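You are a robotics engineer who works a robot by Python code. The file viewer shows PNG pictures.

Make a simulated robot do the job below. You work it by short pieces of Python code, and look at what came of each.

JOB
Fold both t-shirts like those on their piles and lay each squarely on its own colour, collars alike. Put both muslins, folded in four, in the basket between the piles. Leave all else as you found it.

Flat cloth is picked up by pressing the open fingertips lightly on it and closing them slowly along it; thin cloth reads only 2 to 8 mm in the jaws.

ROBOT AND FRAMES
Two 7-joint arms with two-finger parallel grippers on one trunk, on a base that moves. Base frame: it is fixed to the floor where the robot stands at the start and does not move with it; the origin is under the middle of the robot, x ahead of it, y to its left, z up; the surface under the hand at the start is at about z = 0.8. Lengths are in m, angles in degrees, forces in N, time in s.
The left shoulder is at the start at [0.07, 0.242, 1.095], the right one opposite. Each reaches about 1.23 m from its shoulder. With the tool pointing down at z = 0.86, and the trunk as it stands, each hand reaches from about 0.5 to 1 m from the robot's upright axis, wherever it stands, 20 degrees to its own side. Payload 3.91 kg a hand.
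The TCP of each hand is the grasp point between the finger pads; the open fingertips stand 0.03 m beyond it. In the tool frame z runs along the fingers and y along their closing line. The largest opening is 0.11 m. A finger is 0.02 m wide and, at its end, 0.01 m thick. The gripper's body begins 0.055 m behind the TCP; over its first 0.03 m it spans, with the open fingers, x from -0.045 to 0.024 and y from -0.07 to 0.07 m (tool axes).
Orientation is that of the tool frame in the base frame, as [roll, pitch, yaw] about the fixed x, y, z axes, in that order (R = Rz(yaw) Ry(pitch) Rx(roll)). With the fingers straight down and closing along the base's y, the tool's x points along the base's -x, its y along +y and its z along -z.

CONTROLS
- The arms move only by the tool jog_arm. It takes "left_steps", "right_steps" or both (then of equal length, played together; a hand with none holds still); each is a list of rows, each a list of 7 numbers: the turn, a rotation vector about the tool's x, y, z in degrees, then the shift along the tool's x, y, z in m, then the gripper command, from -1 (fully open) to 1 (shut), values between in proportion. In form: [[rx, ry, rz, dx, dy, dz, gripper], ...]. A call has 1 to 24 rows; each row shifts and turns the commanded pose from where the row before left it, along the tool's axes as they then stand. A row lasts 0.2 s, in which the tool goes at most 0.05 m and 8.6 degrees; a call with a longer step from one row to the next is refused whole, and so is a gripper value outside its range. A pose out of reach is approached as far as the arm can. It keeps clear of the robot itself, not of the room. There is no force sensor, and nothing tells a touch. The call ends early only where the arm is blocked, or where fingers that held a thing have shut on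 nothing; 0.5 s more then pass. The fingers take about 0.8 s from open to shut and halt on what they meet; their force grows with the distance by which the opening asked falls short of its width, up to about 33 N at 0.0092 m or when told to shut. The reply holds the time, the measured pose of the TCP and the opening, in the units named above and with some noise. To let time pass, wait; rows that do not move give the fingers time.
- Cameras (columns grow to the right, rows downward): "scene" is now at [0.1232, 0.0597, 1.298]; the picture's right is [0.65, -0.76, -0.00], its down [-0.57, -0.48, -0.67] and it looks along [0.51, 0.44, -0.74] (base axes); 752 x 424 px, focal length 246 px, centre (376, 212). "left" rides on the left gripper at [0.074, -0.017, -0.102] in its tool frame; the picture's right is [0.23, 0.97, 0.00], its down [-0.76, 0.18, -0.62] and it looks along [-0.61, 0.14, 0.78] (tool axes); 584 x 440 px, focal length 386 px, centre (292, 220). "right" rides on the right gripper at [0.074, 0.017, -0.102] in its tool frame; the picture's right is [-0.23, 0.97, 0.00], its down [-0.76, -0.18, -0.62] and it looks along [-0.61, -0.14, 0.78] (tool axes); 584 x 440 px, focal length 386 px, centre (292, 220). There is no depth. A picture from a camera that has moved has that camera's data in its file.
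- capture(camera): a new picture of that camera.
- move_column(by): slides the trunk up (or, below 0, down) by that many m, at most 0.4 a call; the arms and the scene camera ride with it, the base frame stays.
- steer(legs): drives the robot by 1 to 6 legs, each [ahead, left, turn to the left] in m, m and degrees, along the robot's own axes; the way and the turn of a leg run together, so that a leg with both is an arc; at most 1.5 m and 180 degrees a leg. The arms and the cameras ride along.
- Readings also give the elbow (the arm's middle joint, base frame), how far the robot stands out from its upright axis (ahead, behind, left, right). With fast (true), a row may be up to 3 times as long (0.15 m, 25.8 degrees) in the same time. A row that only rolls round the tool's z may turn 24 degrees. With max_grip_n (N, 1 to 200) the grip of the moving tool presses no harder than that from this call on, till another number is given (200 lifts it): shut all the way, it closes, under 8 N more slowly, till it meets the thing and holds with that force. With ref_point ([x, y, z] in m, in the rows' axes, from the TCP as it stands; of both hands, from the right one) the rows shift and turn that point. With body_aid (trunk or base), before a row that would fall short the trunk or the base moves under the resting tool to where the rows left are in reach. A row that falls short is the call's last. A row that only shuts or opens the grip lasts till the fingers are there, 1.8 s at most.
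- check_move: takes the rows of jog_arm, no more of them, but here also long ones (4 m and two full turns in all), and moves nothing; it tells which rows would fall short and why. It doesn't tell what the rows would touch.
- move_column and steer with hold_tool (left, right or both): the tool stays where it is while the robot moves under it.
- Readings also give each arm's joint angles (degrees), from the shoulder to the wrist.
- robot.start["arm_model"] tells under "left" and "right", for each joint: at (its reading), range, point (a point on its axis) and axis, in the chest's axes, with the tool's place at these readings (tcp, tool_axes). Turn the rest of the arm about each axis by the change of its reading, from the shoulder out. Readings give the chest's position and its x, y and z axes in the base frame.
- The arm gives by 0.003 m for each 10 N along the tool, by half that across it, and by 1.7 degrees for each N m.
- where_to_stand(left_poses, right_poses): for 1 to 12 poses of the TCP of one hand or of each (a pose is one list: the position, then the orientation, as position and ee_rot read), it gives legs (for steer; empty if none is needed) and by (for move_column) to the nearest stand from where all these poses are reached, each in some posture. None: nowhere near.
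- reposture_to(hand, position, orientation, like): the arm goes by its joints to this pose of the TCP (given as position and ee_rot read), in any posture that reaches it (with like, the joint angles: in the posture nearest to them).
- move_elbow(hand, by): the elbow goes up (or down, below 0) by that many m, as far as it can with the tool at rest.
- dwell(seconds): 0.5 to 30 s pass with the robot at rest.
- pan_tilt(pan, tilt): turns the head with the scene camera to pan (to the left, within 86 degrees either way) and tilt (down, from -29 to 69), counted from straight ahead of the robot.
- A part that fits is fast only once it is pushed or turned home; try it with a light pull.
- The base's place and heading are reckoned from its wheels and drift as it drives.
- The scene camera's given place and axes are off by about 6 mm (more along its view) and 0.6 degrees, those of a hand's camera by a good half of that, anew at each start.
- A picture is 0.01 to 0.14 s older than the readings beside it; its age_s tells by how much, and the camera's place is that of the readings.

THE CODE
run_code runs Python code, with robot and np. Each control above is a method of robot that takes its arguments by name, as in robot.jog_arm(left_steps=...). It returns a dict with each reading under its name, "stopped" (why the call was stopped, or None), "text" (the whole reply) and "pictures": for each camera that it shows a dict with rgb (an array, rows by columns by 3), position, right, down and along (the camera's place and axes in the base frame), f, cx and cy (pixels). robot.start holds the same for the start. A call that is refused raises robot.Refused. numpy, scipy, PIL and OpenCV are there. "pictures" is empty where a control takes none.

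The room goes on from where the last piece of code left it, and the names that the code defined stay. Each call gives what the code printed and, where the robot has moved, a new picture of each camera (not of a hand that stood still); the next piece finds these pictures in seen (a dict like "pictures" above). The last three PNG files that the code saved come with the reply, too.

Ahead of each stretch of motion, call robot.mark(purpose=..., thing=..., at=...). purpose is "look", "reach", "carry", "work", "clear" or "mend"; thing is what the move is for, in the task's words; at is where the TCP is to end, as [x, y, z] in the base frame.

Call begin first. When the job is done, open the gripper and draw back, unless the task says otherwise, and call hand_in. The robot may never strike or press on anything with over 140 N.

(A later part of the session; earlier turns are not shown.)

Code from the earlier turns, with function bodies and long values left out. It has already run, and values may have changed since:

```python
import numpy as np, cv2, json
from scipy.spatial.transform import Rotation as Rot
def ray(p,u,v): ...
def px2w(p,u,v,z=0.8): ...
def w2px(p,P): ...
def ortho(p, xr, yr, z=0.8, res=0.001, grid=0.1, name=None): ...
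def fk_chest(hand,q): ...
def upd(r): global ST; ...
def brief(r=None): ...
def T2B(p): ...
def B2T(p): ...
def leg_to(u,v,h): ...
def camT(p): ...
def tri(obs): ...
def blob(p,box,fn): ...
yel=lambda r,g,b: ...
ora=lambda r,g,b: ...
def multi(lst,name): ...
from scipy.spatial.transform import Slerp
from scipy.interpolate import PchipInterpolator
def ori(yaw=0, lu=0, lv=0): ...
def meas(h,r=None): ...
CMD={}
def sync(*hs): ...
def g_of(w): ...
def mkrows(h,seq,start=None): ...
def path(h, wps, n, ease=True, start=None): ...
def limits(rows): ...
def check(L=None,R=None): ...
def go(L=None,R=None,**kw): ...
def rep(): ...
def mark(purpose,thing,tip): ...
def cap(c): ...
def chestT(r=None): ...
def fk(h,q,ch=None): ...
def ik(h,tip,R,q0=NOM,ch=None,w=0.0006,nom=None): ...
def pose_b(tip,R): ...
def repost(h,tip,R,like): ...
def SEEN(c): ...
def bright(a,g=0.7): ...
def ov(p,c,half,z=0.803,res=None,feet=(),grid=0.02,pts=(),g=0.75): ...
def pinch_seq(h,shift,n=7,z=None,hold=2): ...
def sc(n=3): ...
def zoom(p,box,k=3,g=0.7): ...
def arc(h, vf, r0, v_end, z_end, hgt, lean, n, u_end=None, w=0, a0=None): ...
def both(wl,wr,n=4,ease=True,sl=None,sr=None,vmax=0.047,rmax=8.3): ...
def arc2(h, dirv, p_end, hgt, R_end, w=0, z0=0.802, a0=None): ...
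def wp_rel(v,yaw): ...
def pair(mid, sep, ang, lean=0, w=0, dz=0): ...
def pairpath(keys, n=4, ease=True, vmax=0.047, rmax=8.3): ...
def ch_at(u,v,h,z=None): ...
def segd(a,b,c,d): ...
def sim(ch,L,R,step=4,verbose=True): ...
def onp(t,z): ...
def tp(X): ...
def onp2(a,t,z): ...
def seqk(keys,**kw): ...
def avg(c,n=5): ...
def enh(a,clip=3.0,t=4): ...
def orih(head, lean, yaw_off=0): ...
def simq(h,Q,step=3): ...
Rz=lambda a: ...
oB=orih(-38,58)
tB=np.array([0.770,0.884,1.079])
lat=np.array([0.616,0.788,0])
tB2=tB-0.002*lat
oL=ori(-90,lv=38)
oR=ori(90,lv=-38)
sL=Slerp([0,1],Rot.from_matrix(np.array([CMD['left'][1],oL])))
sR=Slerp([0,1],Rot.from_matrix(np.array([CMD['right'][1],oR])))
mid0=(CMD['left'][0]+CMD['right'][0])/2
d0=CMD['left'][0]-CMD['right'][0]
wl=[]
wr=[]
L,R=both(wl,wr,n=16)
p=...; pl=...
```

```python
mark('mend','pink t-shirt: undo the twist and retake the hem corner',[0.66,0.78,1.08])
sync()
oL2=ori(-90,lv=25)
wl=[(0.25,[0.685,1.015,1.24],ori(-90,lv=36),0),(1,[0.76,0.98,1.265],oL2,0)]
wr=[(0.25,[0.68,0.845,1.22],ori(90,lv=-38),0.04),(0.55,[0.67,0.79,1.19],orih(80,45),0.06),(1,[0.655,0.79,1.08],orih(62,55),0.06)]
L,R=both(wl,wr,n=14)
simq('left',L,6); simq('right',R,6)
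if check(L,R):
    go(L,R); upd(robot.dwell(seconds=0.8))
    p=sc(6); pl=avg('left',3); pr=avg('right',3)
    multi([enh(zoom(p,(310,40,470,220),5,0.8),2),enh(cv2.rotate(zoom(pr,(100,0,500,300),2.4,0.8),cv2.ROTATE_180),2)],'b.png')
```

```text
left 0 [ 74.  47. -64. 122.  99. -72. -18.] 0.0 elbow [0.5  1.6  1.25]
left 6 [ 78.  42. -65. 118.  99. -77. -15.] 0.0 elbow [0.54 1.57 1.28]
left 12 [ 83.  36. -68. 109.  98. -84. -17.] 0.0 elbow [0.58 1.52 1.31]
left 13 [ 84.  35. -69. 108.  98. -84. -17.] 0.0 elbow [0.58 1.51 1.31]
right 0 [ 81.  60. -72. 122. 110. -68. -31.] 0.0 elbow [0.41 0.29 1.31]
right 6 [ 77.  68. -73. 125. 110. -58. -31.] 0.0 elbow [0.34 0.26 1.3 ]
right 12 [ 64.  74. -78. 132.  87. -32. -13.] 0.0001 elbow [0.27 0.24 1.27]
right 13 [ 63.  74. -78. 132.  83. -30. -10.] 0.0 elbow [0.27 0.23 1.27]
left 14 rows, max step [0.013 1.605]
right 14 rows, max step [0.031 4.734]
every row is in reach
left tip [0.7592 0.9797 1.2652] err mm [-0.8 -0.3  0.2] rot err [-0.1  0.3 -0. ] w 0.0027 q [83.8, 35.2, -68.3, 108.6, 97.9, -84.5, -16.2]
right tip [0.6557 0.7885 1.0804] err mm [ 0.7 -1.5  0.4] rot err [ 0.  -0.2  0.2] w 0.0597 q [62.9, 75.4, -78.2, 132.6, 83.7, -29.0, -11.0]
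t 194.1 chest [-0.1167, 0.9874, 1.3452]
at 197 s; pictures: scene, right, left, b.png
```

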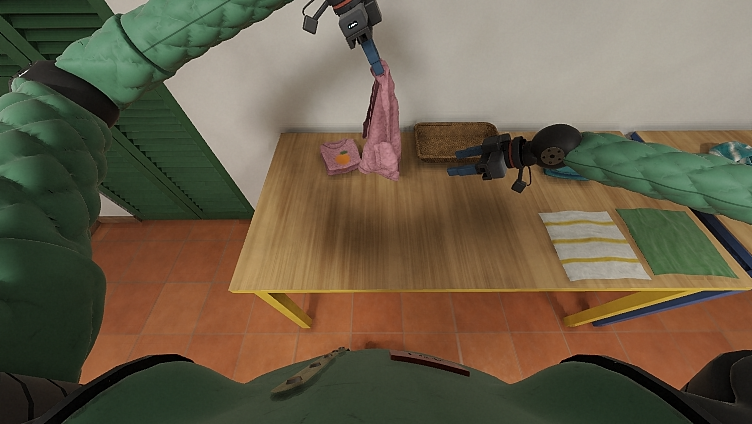

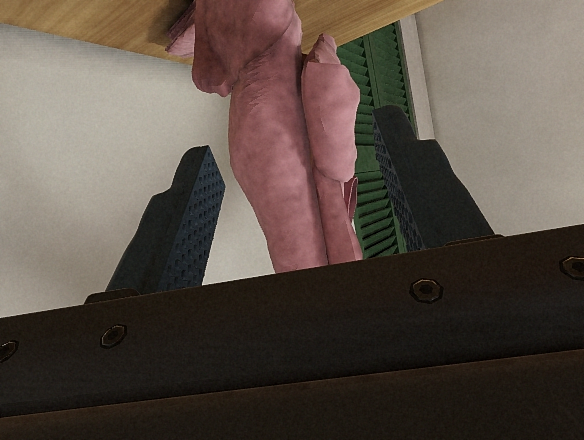

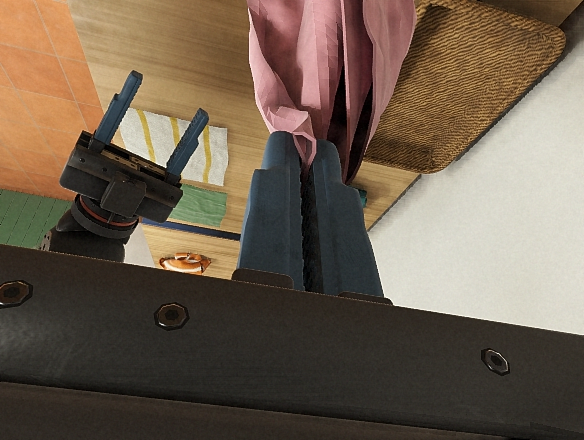

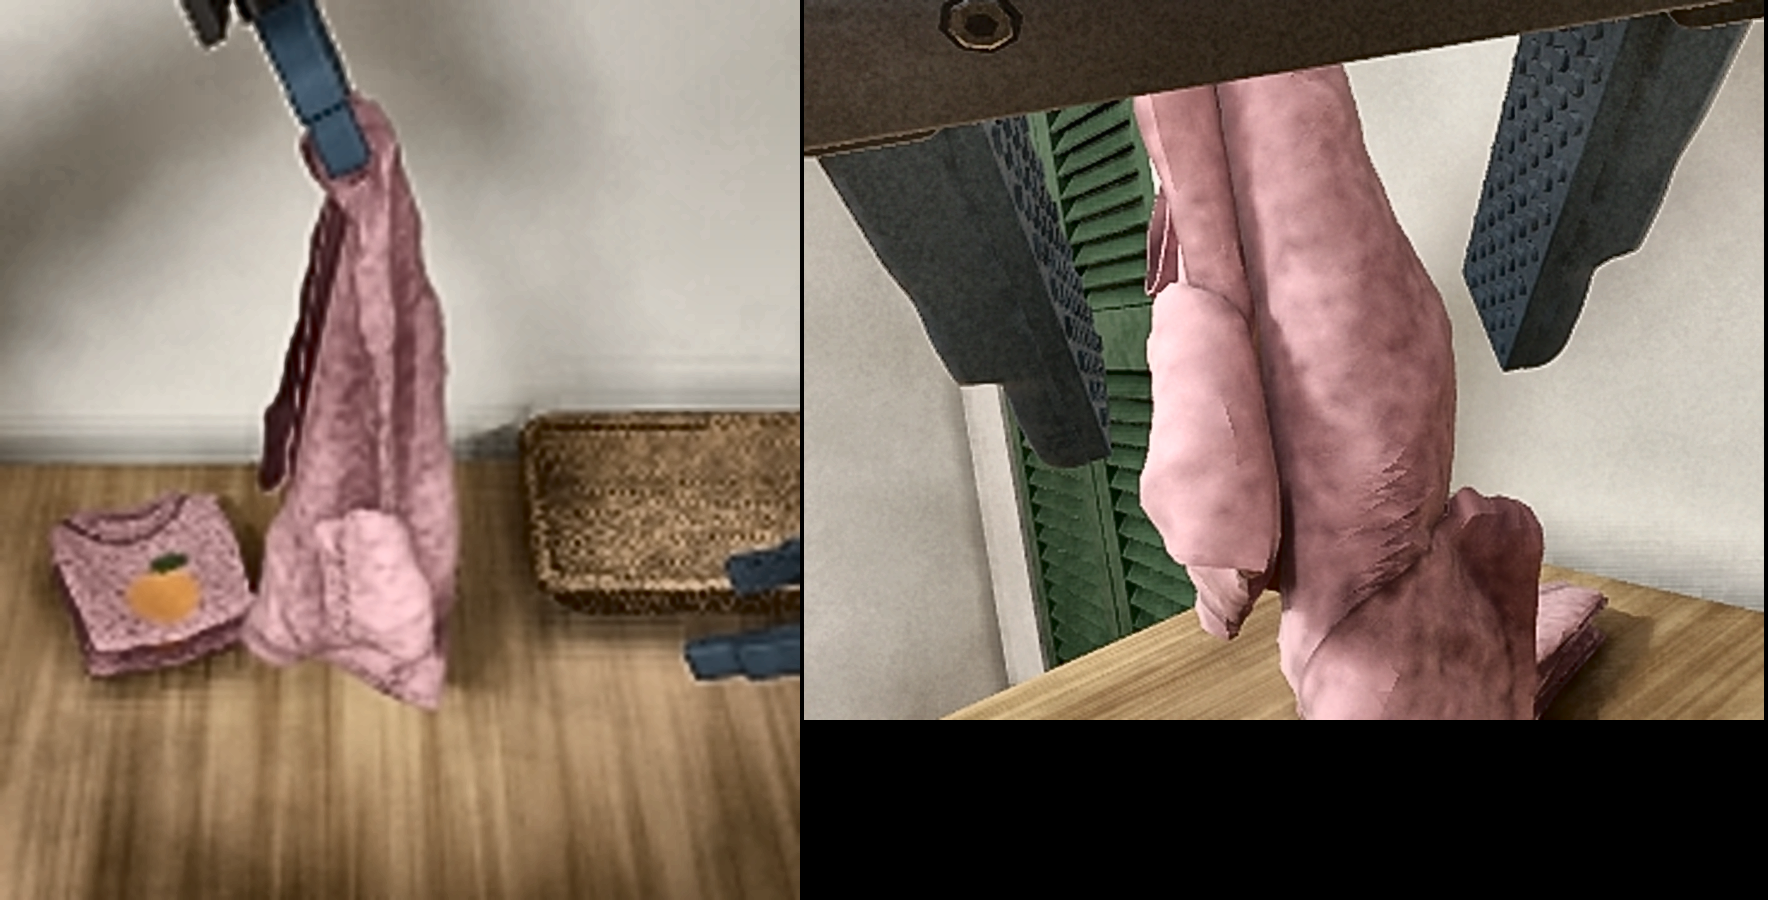

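```python
X,e=tri([(p,(364,137)),(pr,(355,179))]); print('A',X,e)
mark('work','pink t-shirt: lay it out face down',[0.82,0.87,0.835])
sync()
wl=[(0.3,[0.46,0.90,1.25],ori(-90,lv=15),0),(0.42,[0.385,0.88,1.17],ori(-90,lv=10),0),(0.55,[0.42,0.875,1.03],ori(-90,lv=5),0),(0.75,[0.60,0.87,0.91],ori(-90,lu=10),0),(1,[0.825,0.87,0.835],ori(-90,lu=15),0)]
wr=[(0.3,[0.66,0.62,1.07],orih(75,35),0.05),(1,[0.74,0.60,0.98],ori(90,lv=-5),0.045)]
L,R=both(wl,wr,n=24,ease=False,vmax=0.045)
simq('left',L,4)
if check(L,R):
    go(L,R)
    p=sc(6); pl=avg('left',3); pr=avg('right',3)
    multi([enh(ov(p,(0.65,0.9),0.28,z=0.81,grid=0.05,g=1),2),enh(ov(pr,(0.65,0.9),0.28,z=0.81,grid=0.05,g=1),2)],'b.png')
```

```text
A [0.7449 1.0224 1.0871] [array([-0.2,  0.7]), array([-1. ,  1.7])]
left 0 [ 84.  36. -69. 113.  98. -85. -12.] 0.0 elbow [0.58 1.51 1.31]
left 4 [ 86.  32. -70. 128.  96. -87.   7.] 0.0 elbow [0.59 1.48 1.33]
left 8 [ 89.  23. -72. 137.  96. -89.  25.] 0.0 elbow [0.63 1.41 1.35]
left 12 [ 85.  16. -84. 141.  85. -89.  35.] 0.0 elbow [0.64 1.34 1.3 ]
left 16 [ 77.  18. -95. 132.  74. -87.  25.] 0.0 elbow [0.63 1.36 1.22]
left 20 [ 72.  19. -95. 112.  79. -85.   4.] 0.0 elbow [0.61 1.37 1.19]
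left 24 [ 70.  16. -93.  92.  83. -84. -13.] 0.0 elbow [0.61 1.34 1.17]
left 28 [ 70.  10. -91.  69.  86. -86. -30.] 0.0 elbow [0.62 1.28 1.16]
left 29 rows, max step [0.044 1.927]
right 29 rows, max step [0.026 2.736]
every row is in reach
left tip [0.826  0.8698 0.8349] err mm [ 1.  -0.2 -0.1] rot err [-0.2 -0.4 -0.2] w 0.0027 q [73.8, 10.0, -97.3, 71.1, 90.7, -81.7, -28.7]
right tip [0.7396 0.6006 0.9807] err mm [-0.4  0.6  0.7] rot err [-0.1  0.2 -0.3] w 0.0437 q [71.2, 66.1, -82.0, 110.2, 82.9, -80.4, -46.6]
t 204.9 chest [-0.1146, 0.9856, 1.3441]
at 205 s; pictures: scene, right, left, b.png
```

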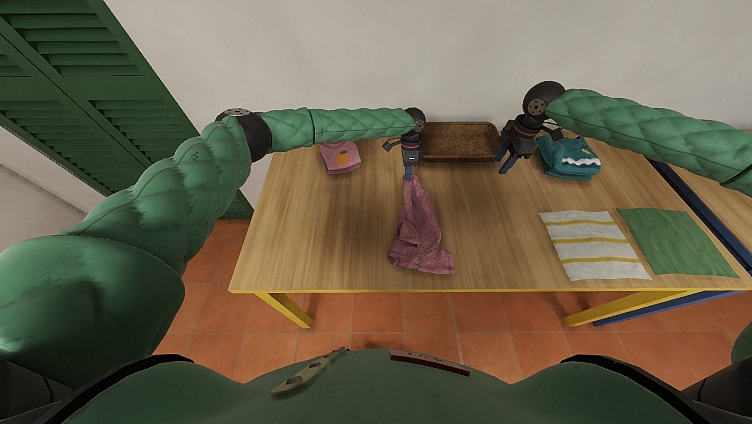

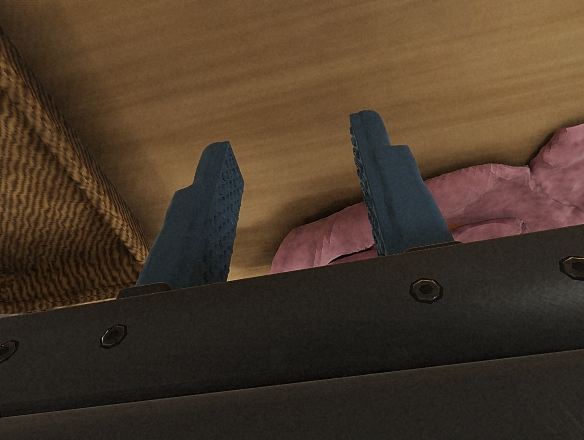

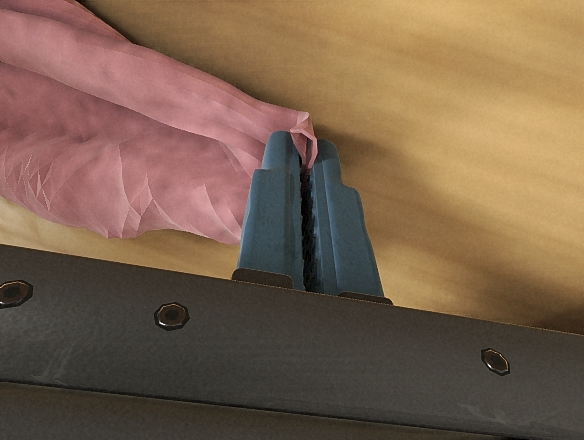

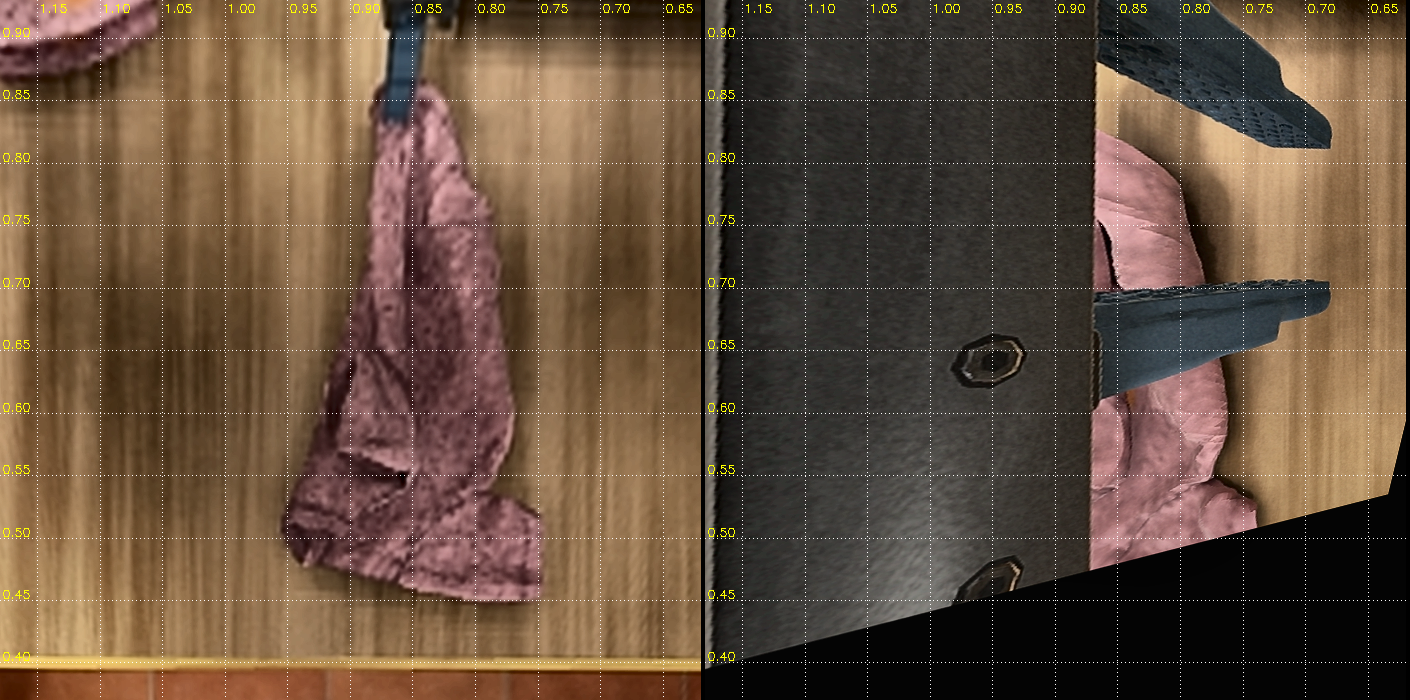

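```python
mark('clear','pink t-shirt: hem corner',[0.82,0.88,0.9])
sync()
L=path('left',[(1,[0.83,0.872,0.835],ori(-90,lu=12),0.03)],3,ease=False)
go(L,None)
mark('reach','pink t-shirt: both sleeves',[0.56,0.9,0.83])
L,R=both([(0.3,[0.82,0.89,0.91],ori(-90,lu=5),0.05),(1,[0.56,0.945,0.935],ori(-90),0.11)],[(0.3,[0.70,0.61,0.975],ori(90,lv=-5),0.05),(1,[0.49,0.69,0.92],ori(90),0.11)],n=10)
if check(L,R):
    go(L,R)
    p=sc(6); pl=avg('left',4); pr=avg('right',4); PL3,PR3=pl,pr
    multi([enh(ov(pl,(0.57,0.85),0.15,z=0.815,g=1),2),enh(ov(pr,(0.53,0.8),0.15,z=0.815,g=1),2)],'a.png')
    multi([enh(zoom(pl,(100,0,480,300),2.3,1),2),enh(zoom(pr,(100,0,480,300),2.3,1),2)],'b.png')
```

```text
left tip [0.8302 0.872  0.8356] err mm [ 0.2 -0.   0.6] rot err [-0.   0.3  0.1] w 0.03 q [74.1, 10.6, -97.7, 72.3, 88.8, -80.4, -27.4]
right tip [0.7397 0.6005 0.9806] err mm [ 0.1 -0.1 -0.1] rot err [0. 0. 0.] w 0.0437 q [71.2, 66.1, -82.0, 110.2, 82.9, -80.4, -46.6]
t 205.9 chest [-0.1143, 0.9855, 1.3441]
left 13 rows, max step [0.046 1.92 ]
right 13 rows, max step [0.037 0.849]
every row is in reach
left tip [0.5605 0.9443 0.9372] err mm [ 0.5 -0.7  2.2] rot err [-0.   0.4  0.2] w 0.11 q [79.5, 26.0, -102.1, 123.4, 72.7, -81.4, 10.4]
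right tip [0.4898 0.6896 0.9195] err mm [-0.2 -0.4 -0.5] rot err [-0.1 -0.2  0.1] w 0.1096 q [60.7, 72.3, -88.9, 140.0, 62.8, -79.9, -20.6]
t 209.0 chest [-0.118, 0.9865, 1.3444]
at 209 s; pictures: scene, right, left, a.png, b.png
```

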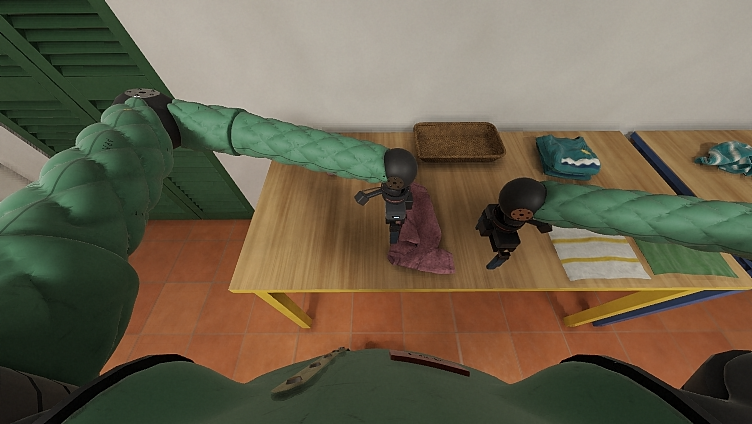

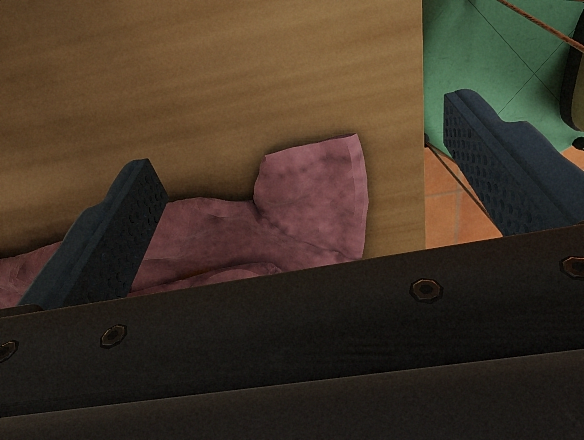

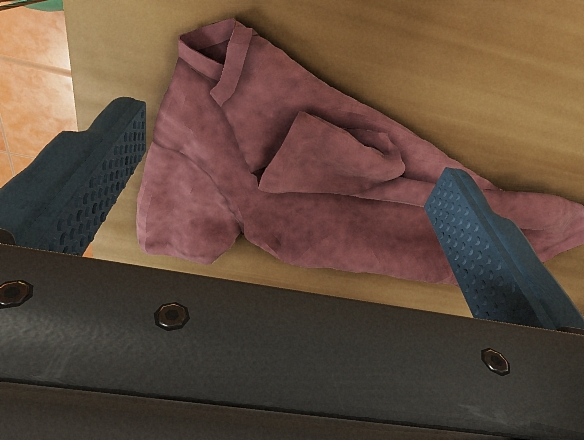

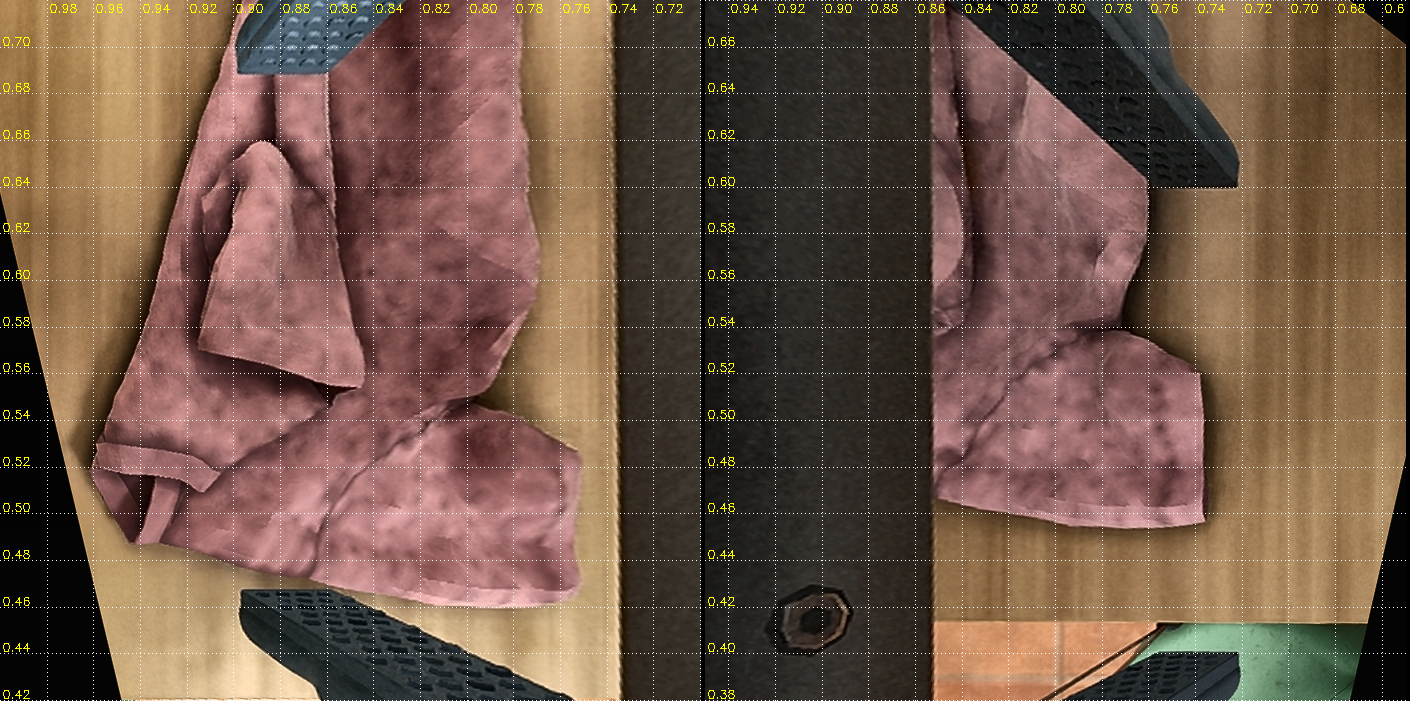

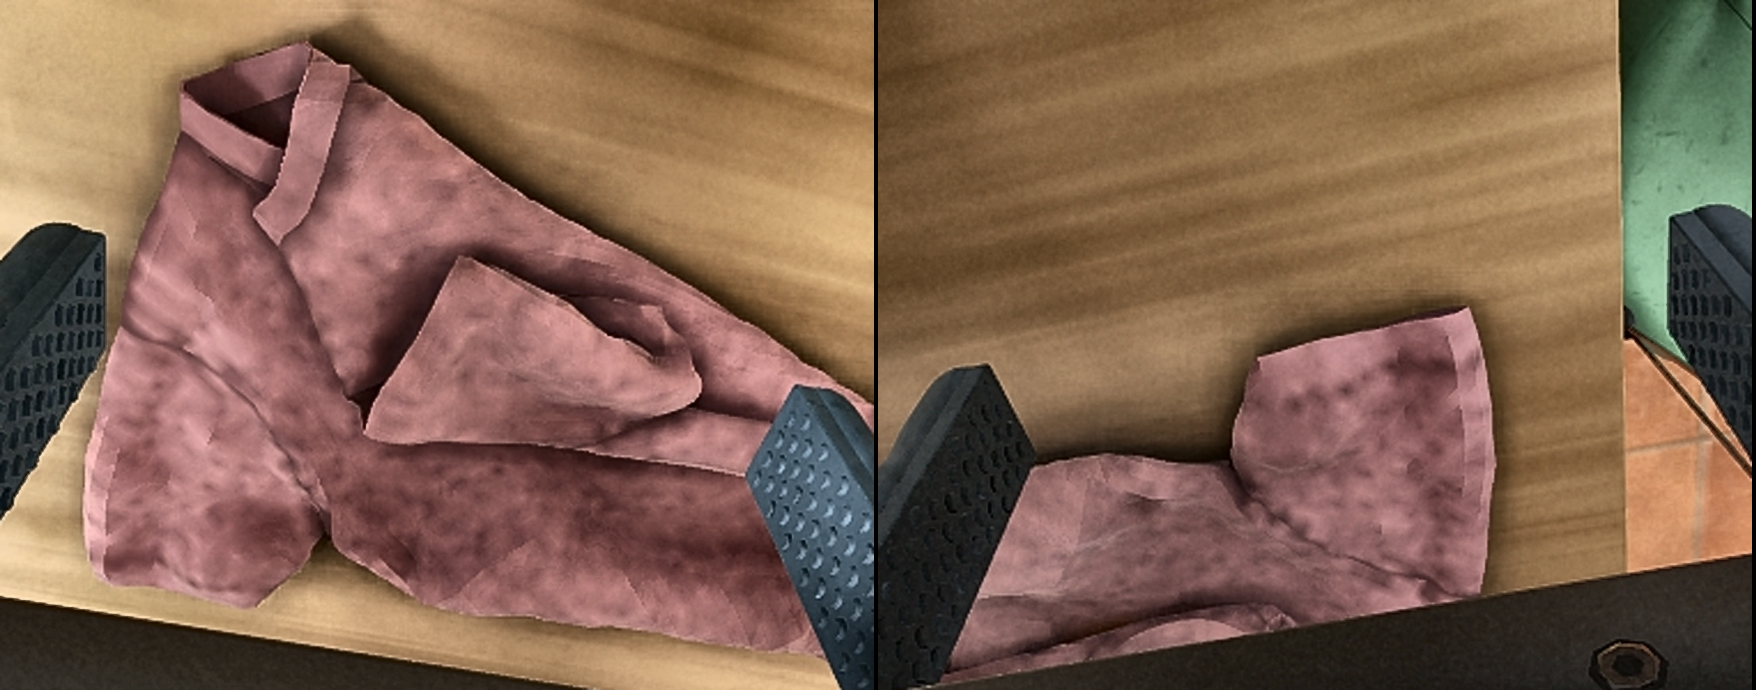

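```python
L,R=both([(1,[0.574,0.899,0.875],ori(-78,lu=-14),0.042)],[(1,[0.468,0.762,0.855],ori(90,lu=-7),0.042)],n=7)
if check(L,R):
    go(L,R)
    pl=avg('left',4); pr=avg('right',4)
    multi([enh(zoom(pl,(100,0,500,300),2.2,1),2),enh(ov(pr,(0.49,0.77),0.08,z=0.805,g=1,feet=[(*CMD['right'],0.042)]),2)],'b.png')
```

```text
left 7 rows, max step [0.017 4.031]
right 7 rows, max step [0.022 1.532]
every row is in reach
left tip [0.5738 0.8979 0.8763] err mm [-0.2 -1.1  1.3] rot err [0.  0.3 0.1] w 0.0417 q [74.7, 19.5, -106.0, 120.6, 52.8, -84.0, 29.8]
right tip [0.4675 0.7612 0.8545] err mm [-0.5 -0.8 -0.5] rot err [-0.   0.3  0. ] w 0.0417 q [54.4, 63.1, -94.2, 140.8, 44.4, -79.9, -7.7]
t 211.0 chest [-0.1175, 0.9865, 1.3434]
at 211 s; pictures: scene, right, left, b.png
```

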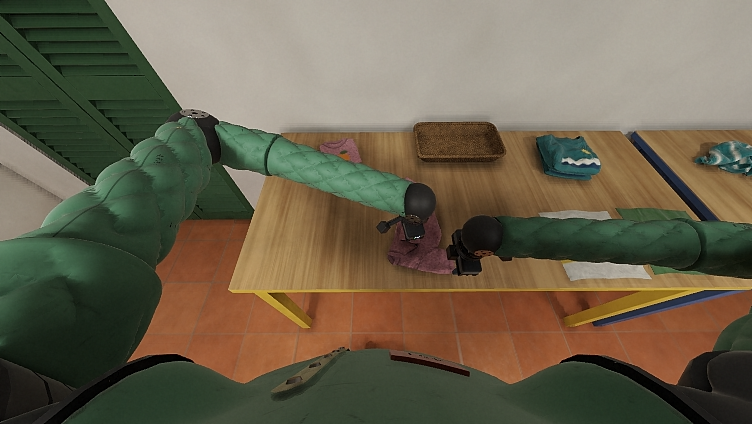

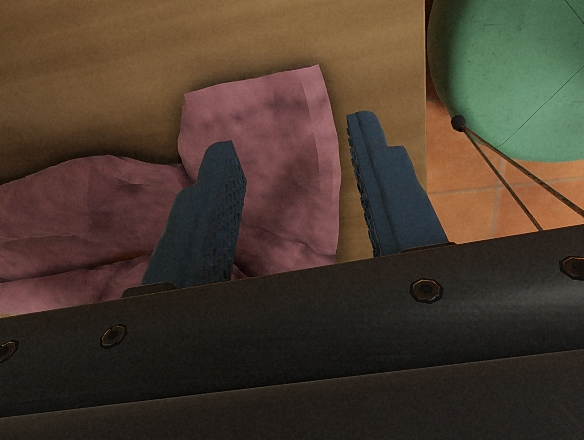

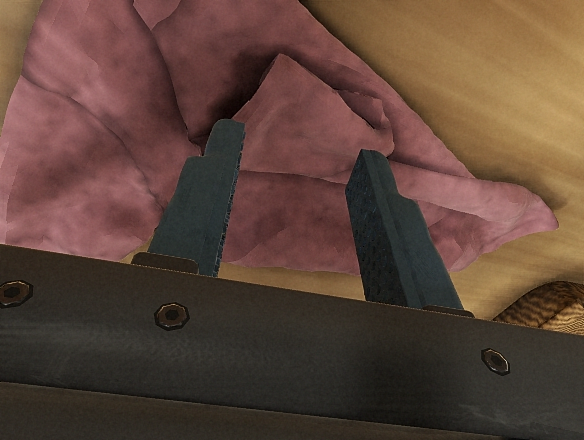

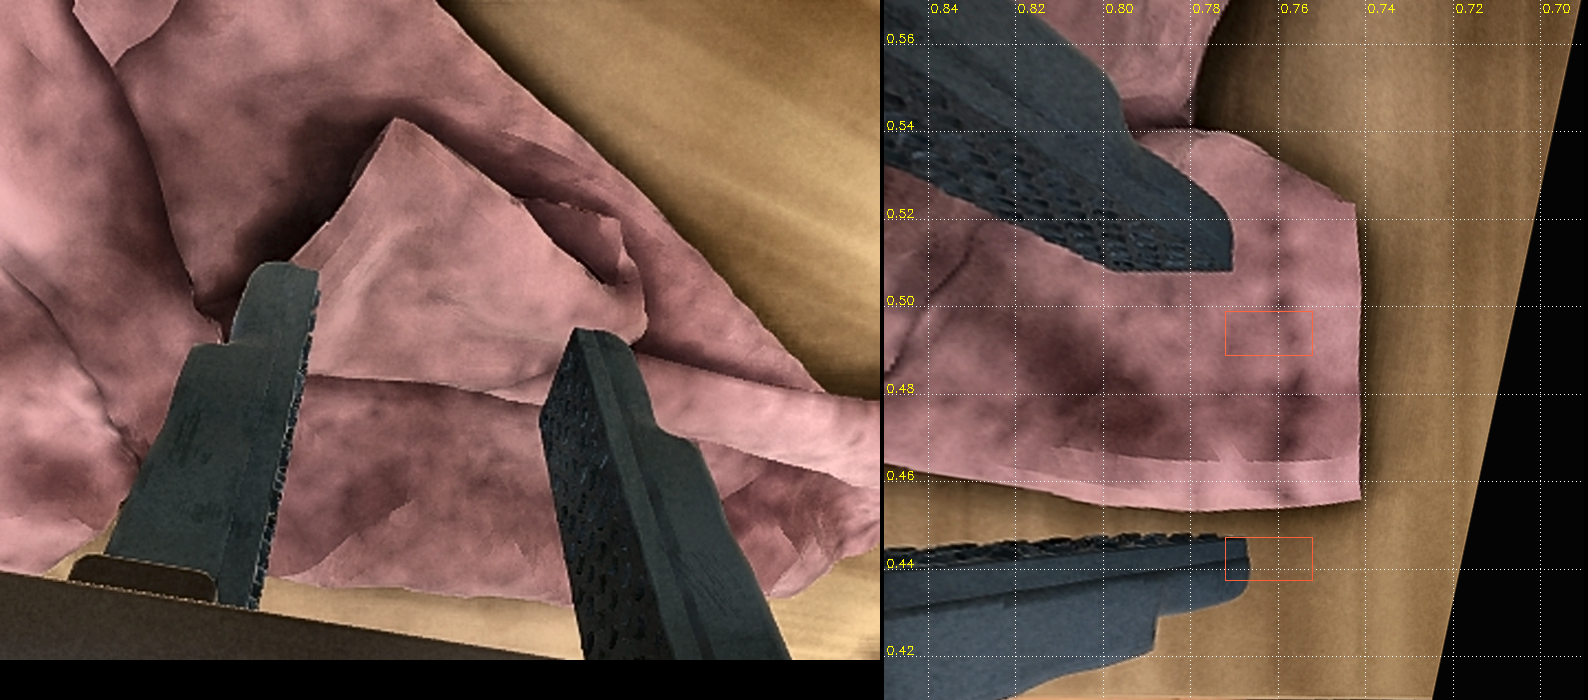

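```python
for n,o in dict(cuff=[(PL3,(301.3,112.3)),(pl,(280.3,54.2))],collartip=[(PL3,(222.5,106.5)),(pl,(152.6,30.2))],armpit=[(PL3,(404.6,169.5)),(pl,(394.3,147))],under=[(PL3,(387,133.6)),(pl,(381.6,99.2))],seam=[(PL3,(154,141.5)),(pl,(25.3,76))],rcuff=[(PR3,(356.5,133.8)),(pr,(318.5,65.2))]).items():
    X,e=tri(o); print(n,X,e)
```

```text
cuff [0.5714 0.917  0.8195] [array([-0.3, -1.1]), array([0.3, 1.9])]
collartip [0.5175 0.9013 0.8037] [array([-0.4, -0.8]), array([0.6, 1.5])]
armpit [0.6556 0.894  0.8234] [array([ 0.1, -1.2]), array([-0.2,  1.5])]
under [0.6348 0.9146 0.8162] [array([-0., -1.]), array([-0. ,  1.4])]
seam [0.4696 0.8598 0.8009] [array([-0.3, -0.5]), array([0.6, 1. ])]
rcuff [0.4559 0.7419 0.8043] [array([-0.,  0.]), array([ 0.1, -0.1])]
at 211 s; pictures: none, as the robot has not moved
```

```python
sync()
oL=ori(-78,lu=-16); oR=ori(90,lu=-7)
L,R=both([(0.55,[0.579,0.900,0.835],oL,0.042),(1,[0.581,0.900,0.8135],oL,0.042)],[(0.55,[0.469,0.760,0.82],oR,0.042),(1,[0.469,0.760,0.802],oR,0.042)],n=6); go(L,R)
mark('work','pink t-shirt: hang it open by the sleeves',[0.65,1.1,1.22])
L=path('left',[(1,[0.594,0.903,0.812],ori(-78,lu=-20),0)],8,ease=False); L+=[L[-1]]
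R=path('right',[(1,[0.485,0.760,0.8025],ori(90,lu=-12),0)],8,ease=False); R+=[R[-1]]
L+=path('left',[(1,[0.585,0.925,0.875],ori(-80,lu=-12),0)],5,start=L[-1]); R+=path('right',[(1,[0.495,0.76,0.855],ori(90,lu=-8),0)],5,start=R[-1])
if check(L,R): go(L,R)
pl=avg('left',3); pr=avg('right',3)
multi([enh(zoom(pl,(60,0,500,300),1.9,1),2),enh(zoom(pr,(60,0,500,300),1.9,1),2)],'b.png')
```

```text
left tip [0.581  0.9008 0.8138] err mm [-0.   0.8  0.3] rot err [ 0.2 -0.1  0.1] w 0.0413 q [71.4, 18.8, -110.0, 116.6, 45.8, -80.9, 30.3]
right tip [0.4688 0.7602 0.8038] err mm [-0.2  0.2  1.8] rot err [ 0.1 -0.   0. ] w 0.0417 q [51.0, 61.6, -96.0, 136.4, 39.6, -76.3, -8.0]
t 212.8 chest [-0.1181, 0.9867, 1.3448]
left 14 rows, max step [0.021 2.498]
right 14 rows, max step [0.016 1.212]
every row is in reach
left tip [0.5853 0.9251 0.876 ] err mm [0.3 0.1 1. ] rot err [ 0.1 -0.1 -0.2] w 0.0062 q [76.2, 22.6, -107.0, 121.1, 54.8, -81.3, 25.4]
right tip [0.4948 0.7598 0.8555] err mm [-0.2 -0.2  0.5] rot err [ 0.1 -0.2  0.3] w 0.0023 q [55.9, 62.6, -93.8, 138.7, 45.0, -78.7, -9.3]
t 216.7 chest [-0.1174, 0.9869, 1.3437]
at 217 s; pictures: scene, right, left, b.png
```

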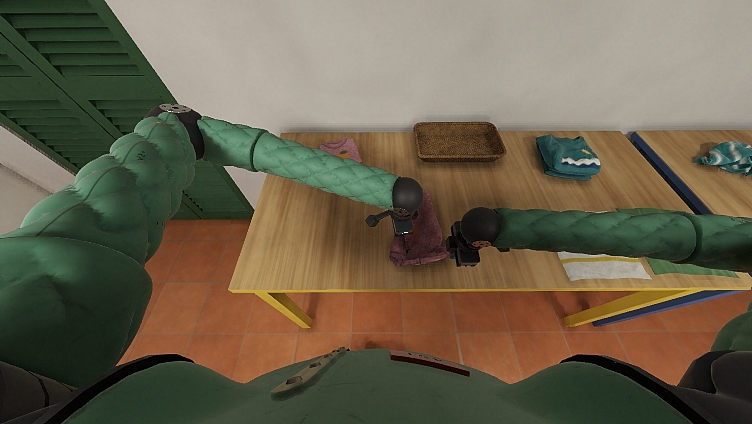

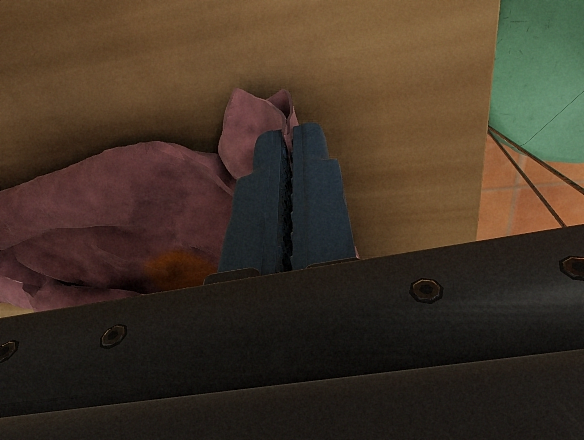

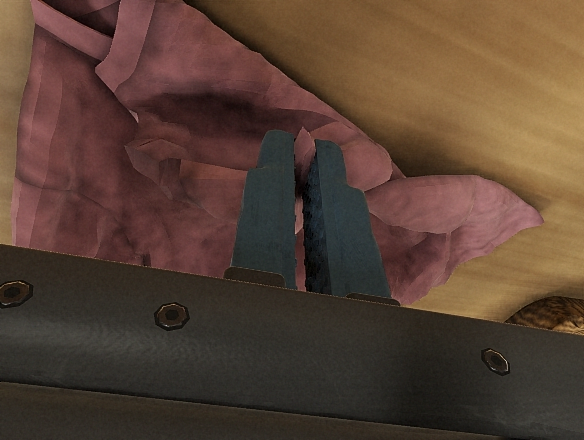

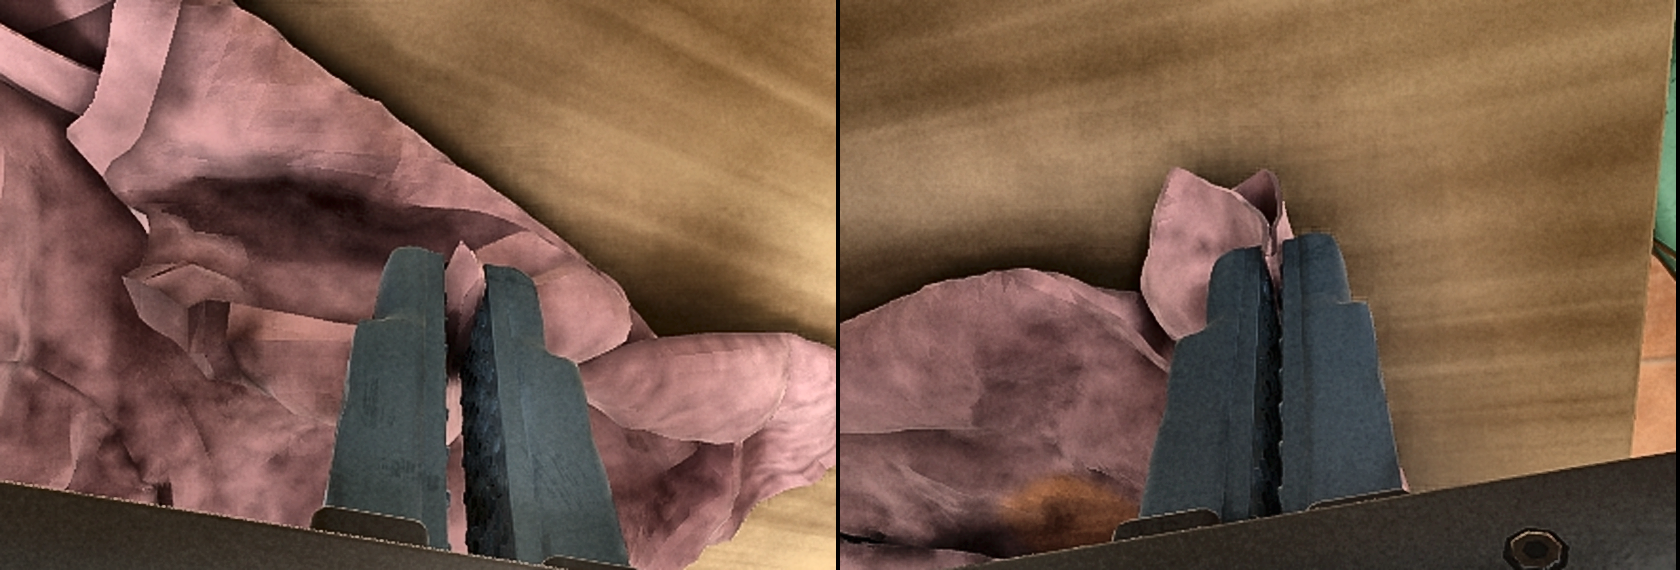

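```python
L,R=both([(0.45,[0.585,1.03,1.02],ori(-87,lv=12),0),(1,[0.66,1.075,1.2],ori(-90,lv=30),0)],[(0.45,[0.55,0.755,1.01],ori(90,lv=-12),0),(1,[0.66,0.745,1.2],ori(90,lv=-30),0)],n=14,vmax=0.042)
if check(L,R):
    go(L,R); upd(robot.dwell(seconds=0.5))
    p=sc(6); pl=avg('left',3); pr=avg('right',3)
    multi([enh(zoom(p,(300,70,540,230),5,0.8),2)],'b.png')
```

```text
left 14 rows, max step [0.039 4.041]
right 14 rows, max step [0.042 3.581]
every row is in reach
left tip [0.6598 1.0741 1.1998] err mm [-0.2 -0.9 -0.2] rot err [0.2 0.2 0.2] w 0.0062 q [89.9, 53.6, -83.2, 125.7, 102.7, -66.9, -18.6]
right tip [0.6581 0.746  1.2   ] err mm [-1.9  1.   0. ] rot err [ 0.  -0.1  0.3] w 0.0023 q [78.2, 68.7, -69.7, 124.1, 108.9, -75.4, -36.9]
t 220.6 chest [-0.1174, 0.989, 1.342]
at 221 s; pictures: scene, right, left, b.png
```

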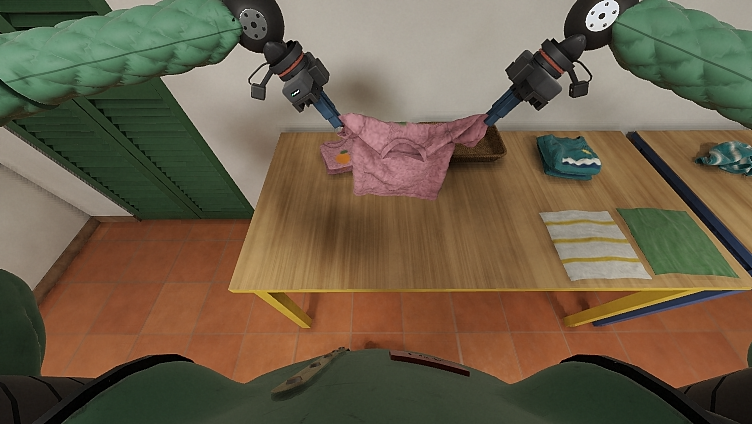

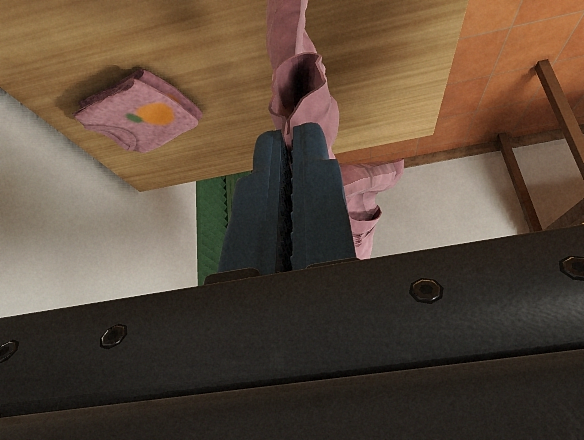

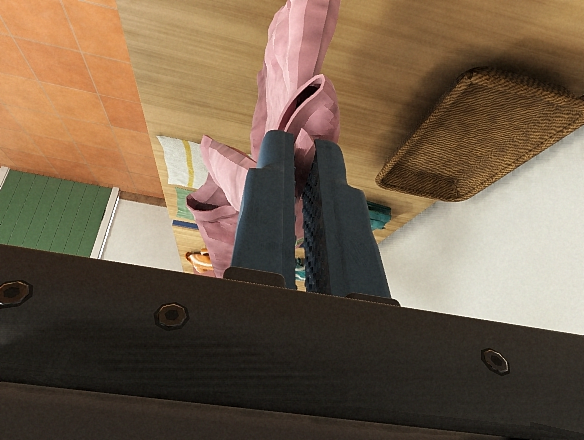

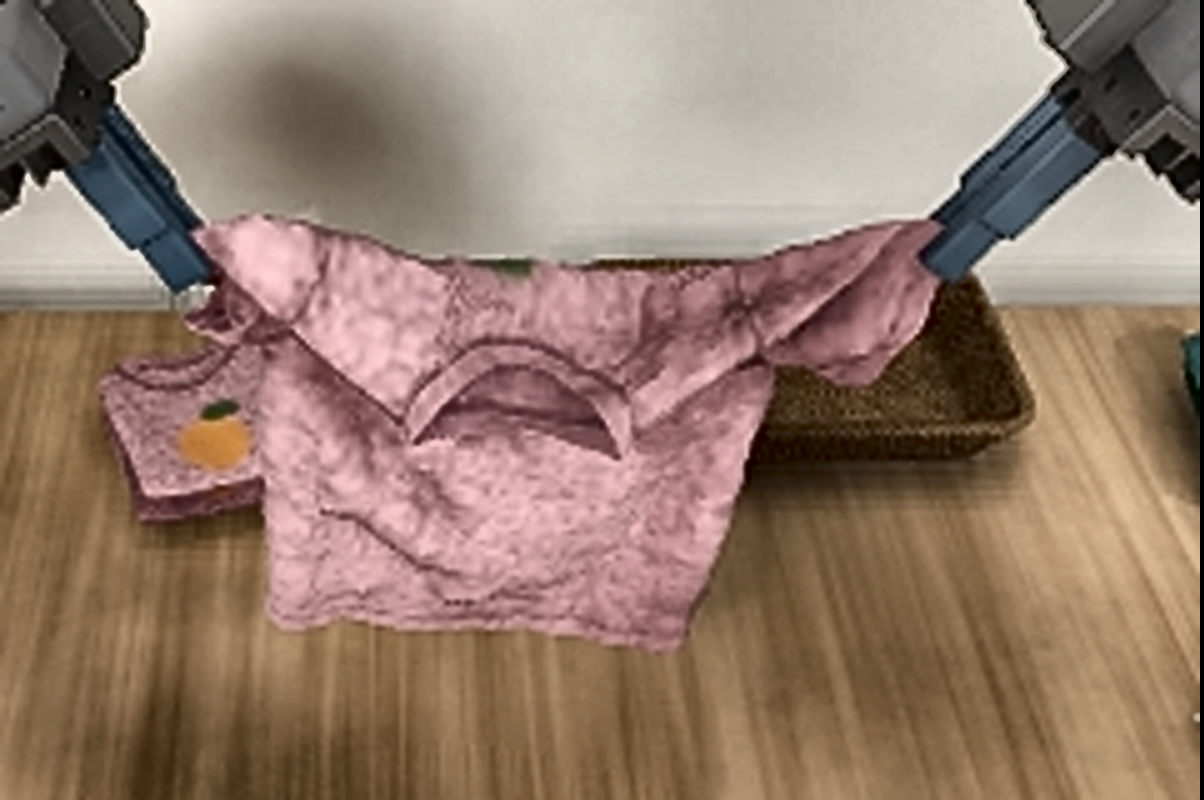

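```python
def pair(mid,sep,ang,lean=0,w=0,out=0):
    a=np.radians(ang); e=np.array([-np.sin(a),np.cos(a),0]); f=np.array([np.cos(a),np.sin(a),0]); mid=np.asarray(mid,float)
    l=lean*f+out*e; r=lean*f-out*e
    return ((mid+e*sep/2,ori(ang-90,l[0],l[1]),w),(mid-e*sep/2,ori(ang+90,r[0],r[1]),w))
def pairpath(keys,n=4,ease=True,vmax=0.047,rmax=8.3):
    # keys: (fraction, u, v, z, sep, ang, lean, w[, out])
    K=np.array([list(k)+[0]*(9-len(k)) for k in keys],float); f=PchipInterpolator(K[:,0],K[:,1:])
    while True:
        t=np.arange(1,n+1)/n
        if ease: t=t-0.55*np.sin(2*np.pi*t)/(2*np.pi)
        Q=[pair(x[:3],x[3],x[4],x[5],max(x[6],0),x[7]) for x in f(np.clip(t*K[-1,0],0,K[-1,0]))]
        L=[q[0] for q in Q]; R=[q[1] for q in Q]; s0=pair(K[0,1:4],*K[0,4:])
        if all(a<=vmax and b<=rmax for a,b in (limits(mkrows('left',L,s0[0][:2])),limits(mkrows('right',R,s0[1][:2])))): return L,R
        n+=1
sync()
mark('work','pink t-shirt: lay it out flat, face down',[0.80,0.86,0.825])
m0=[0,0.659,0.91,1.2,0.328,0,0,0,30]; m1=[1,0.635,1.25,1.115,0.338,-90,0,0,6]
L,R=pairpath([m0,[0.5,0.655,1.08,1.18,0.338,-48,0,0,16],m1])
m2=[1,0.635,0.86,0.822,0.340,-90,28,0,4]
L2,R2=pairpath([[0]+m1[1:],[0.3,0.635,1.17,1.0,0.338,-90,8,0,6],[0.65,0.635,1.02,0.885,0.34,-90,20,0,5],m2],vmax=0.04)
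print(sim(chestT(),L+L2,R+R2,step=5)[:2])
ok=check(L+L2,R+R2)
```

```text
0 0.477 [ 89.  54. -83. 123. 105. -68. -24.] [ 78.  67. -70. 125. 107. -75. -32.]
5 0.467 [ 91.  53. -85. 113. 111. -80. -52.] [ 81.  62. -72. 136.  92. -77.   6.]
10 0.43 [ 94.  48. -91. 101. 107. -92. -92.] [ 89.  31. -83. 140.  81. -91.  72.]
15 0.333 [  94.   49.  -94.  100.   99.  -92. -119.] [ 89.   6. -88. 125.  83. -95. 109.]
20 0.288 [  93.   50.  -95.  102.   96.  -90. -128.] [ 87.  -1. -90. 118.  82. -94. 118.]
25 0.307 [  90.   45.  -98.  101.   91.  -89. -123.] [ 83.   5. -95. 123.  74. -89. 118.]
30 0.339 [  85.   31. -104.   95.   84.  -89. -114.] [  74.   22. -102.  132.   56.  -77.  114.]
35 0.349 [  80.   12. -108.   80.   81.  -92. -108.] [  64.   45. -106.  136.   45.  -59.   99.]
40 0.345 [  78.    1. -109.   69.   80.  -95. -108.] [  61.   58. -106.  135.   47.  -47.   86.]
42 0.343 [  77.   -1. -109.   66.   80.  -95. -108.] [  61.   60. -106.  135.   48.  -45.   83.]
(np.float64(0.288), np.float64(0.0001))
left 43 rows, max step [0.039 7.227]
right 43 rows, max step [0.046 7.227]
every row is in reach
at 221 s; pictures: scene
```

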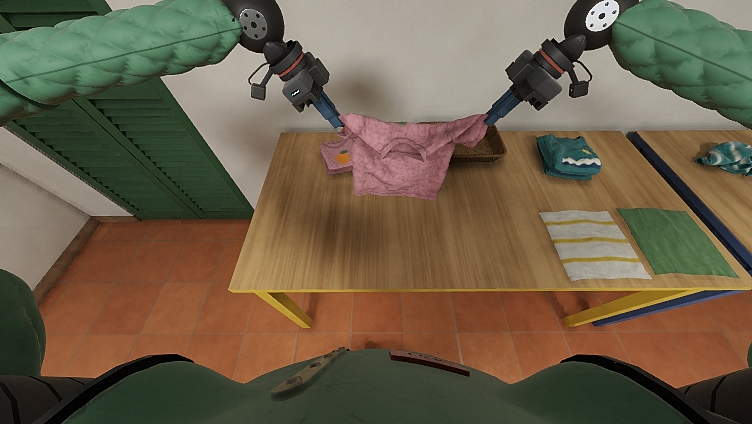

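```python
go(L+L2,R+R2)
p=sc(6); pl=avg('left',3); pr=avg('right',3)
multi([enh(ov(p,(0.66,0.98),0.29,z=0.805,grid=0.05,g=1),2)],'a.png')
multi([enh(zoom(pl,(0,0,584,300),1.4,1),2),enh(zoom(pr,(0,0,584,300),1.4,1),2)],'b.png')
```

```text
left tip [0.8061 0.8589 0.8232] err mm [ 1.1 -1.1  1.2] rot err [-0.3 -0.1 -0.4] w 0.0062 q [74.4, 0.0, -104.1, 68.0, 74.9, -98.7, -107.8]
right tip [0.4667 0.8594 0.8225] err mm [ 1.7 -0.6  0.5] rot err [-0.1 -0.4 -0.2] w 0.0023 q [62.6, 60.3, -108.9, 135.5, 45.7, -44.4, 85.2]
t 232.4 chest [-0.1156, 0.9853, 1.3442]
at 236 s; pictures: scene, right, left, a.png, b.png
```

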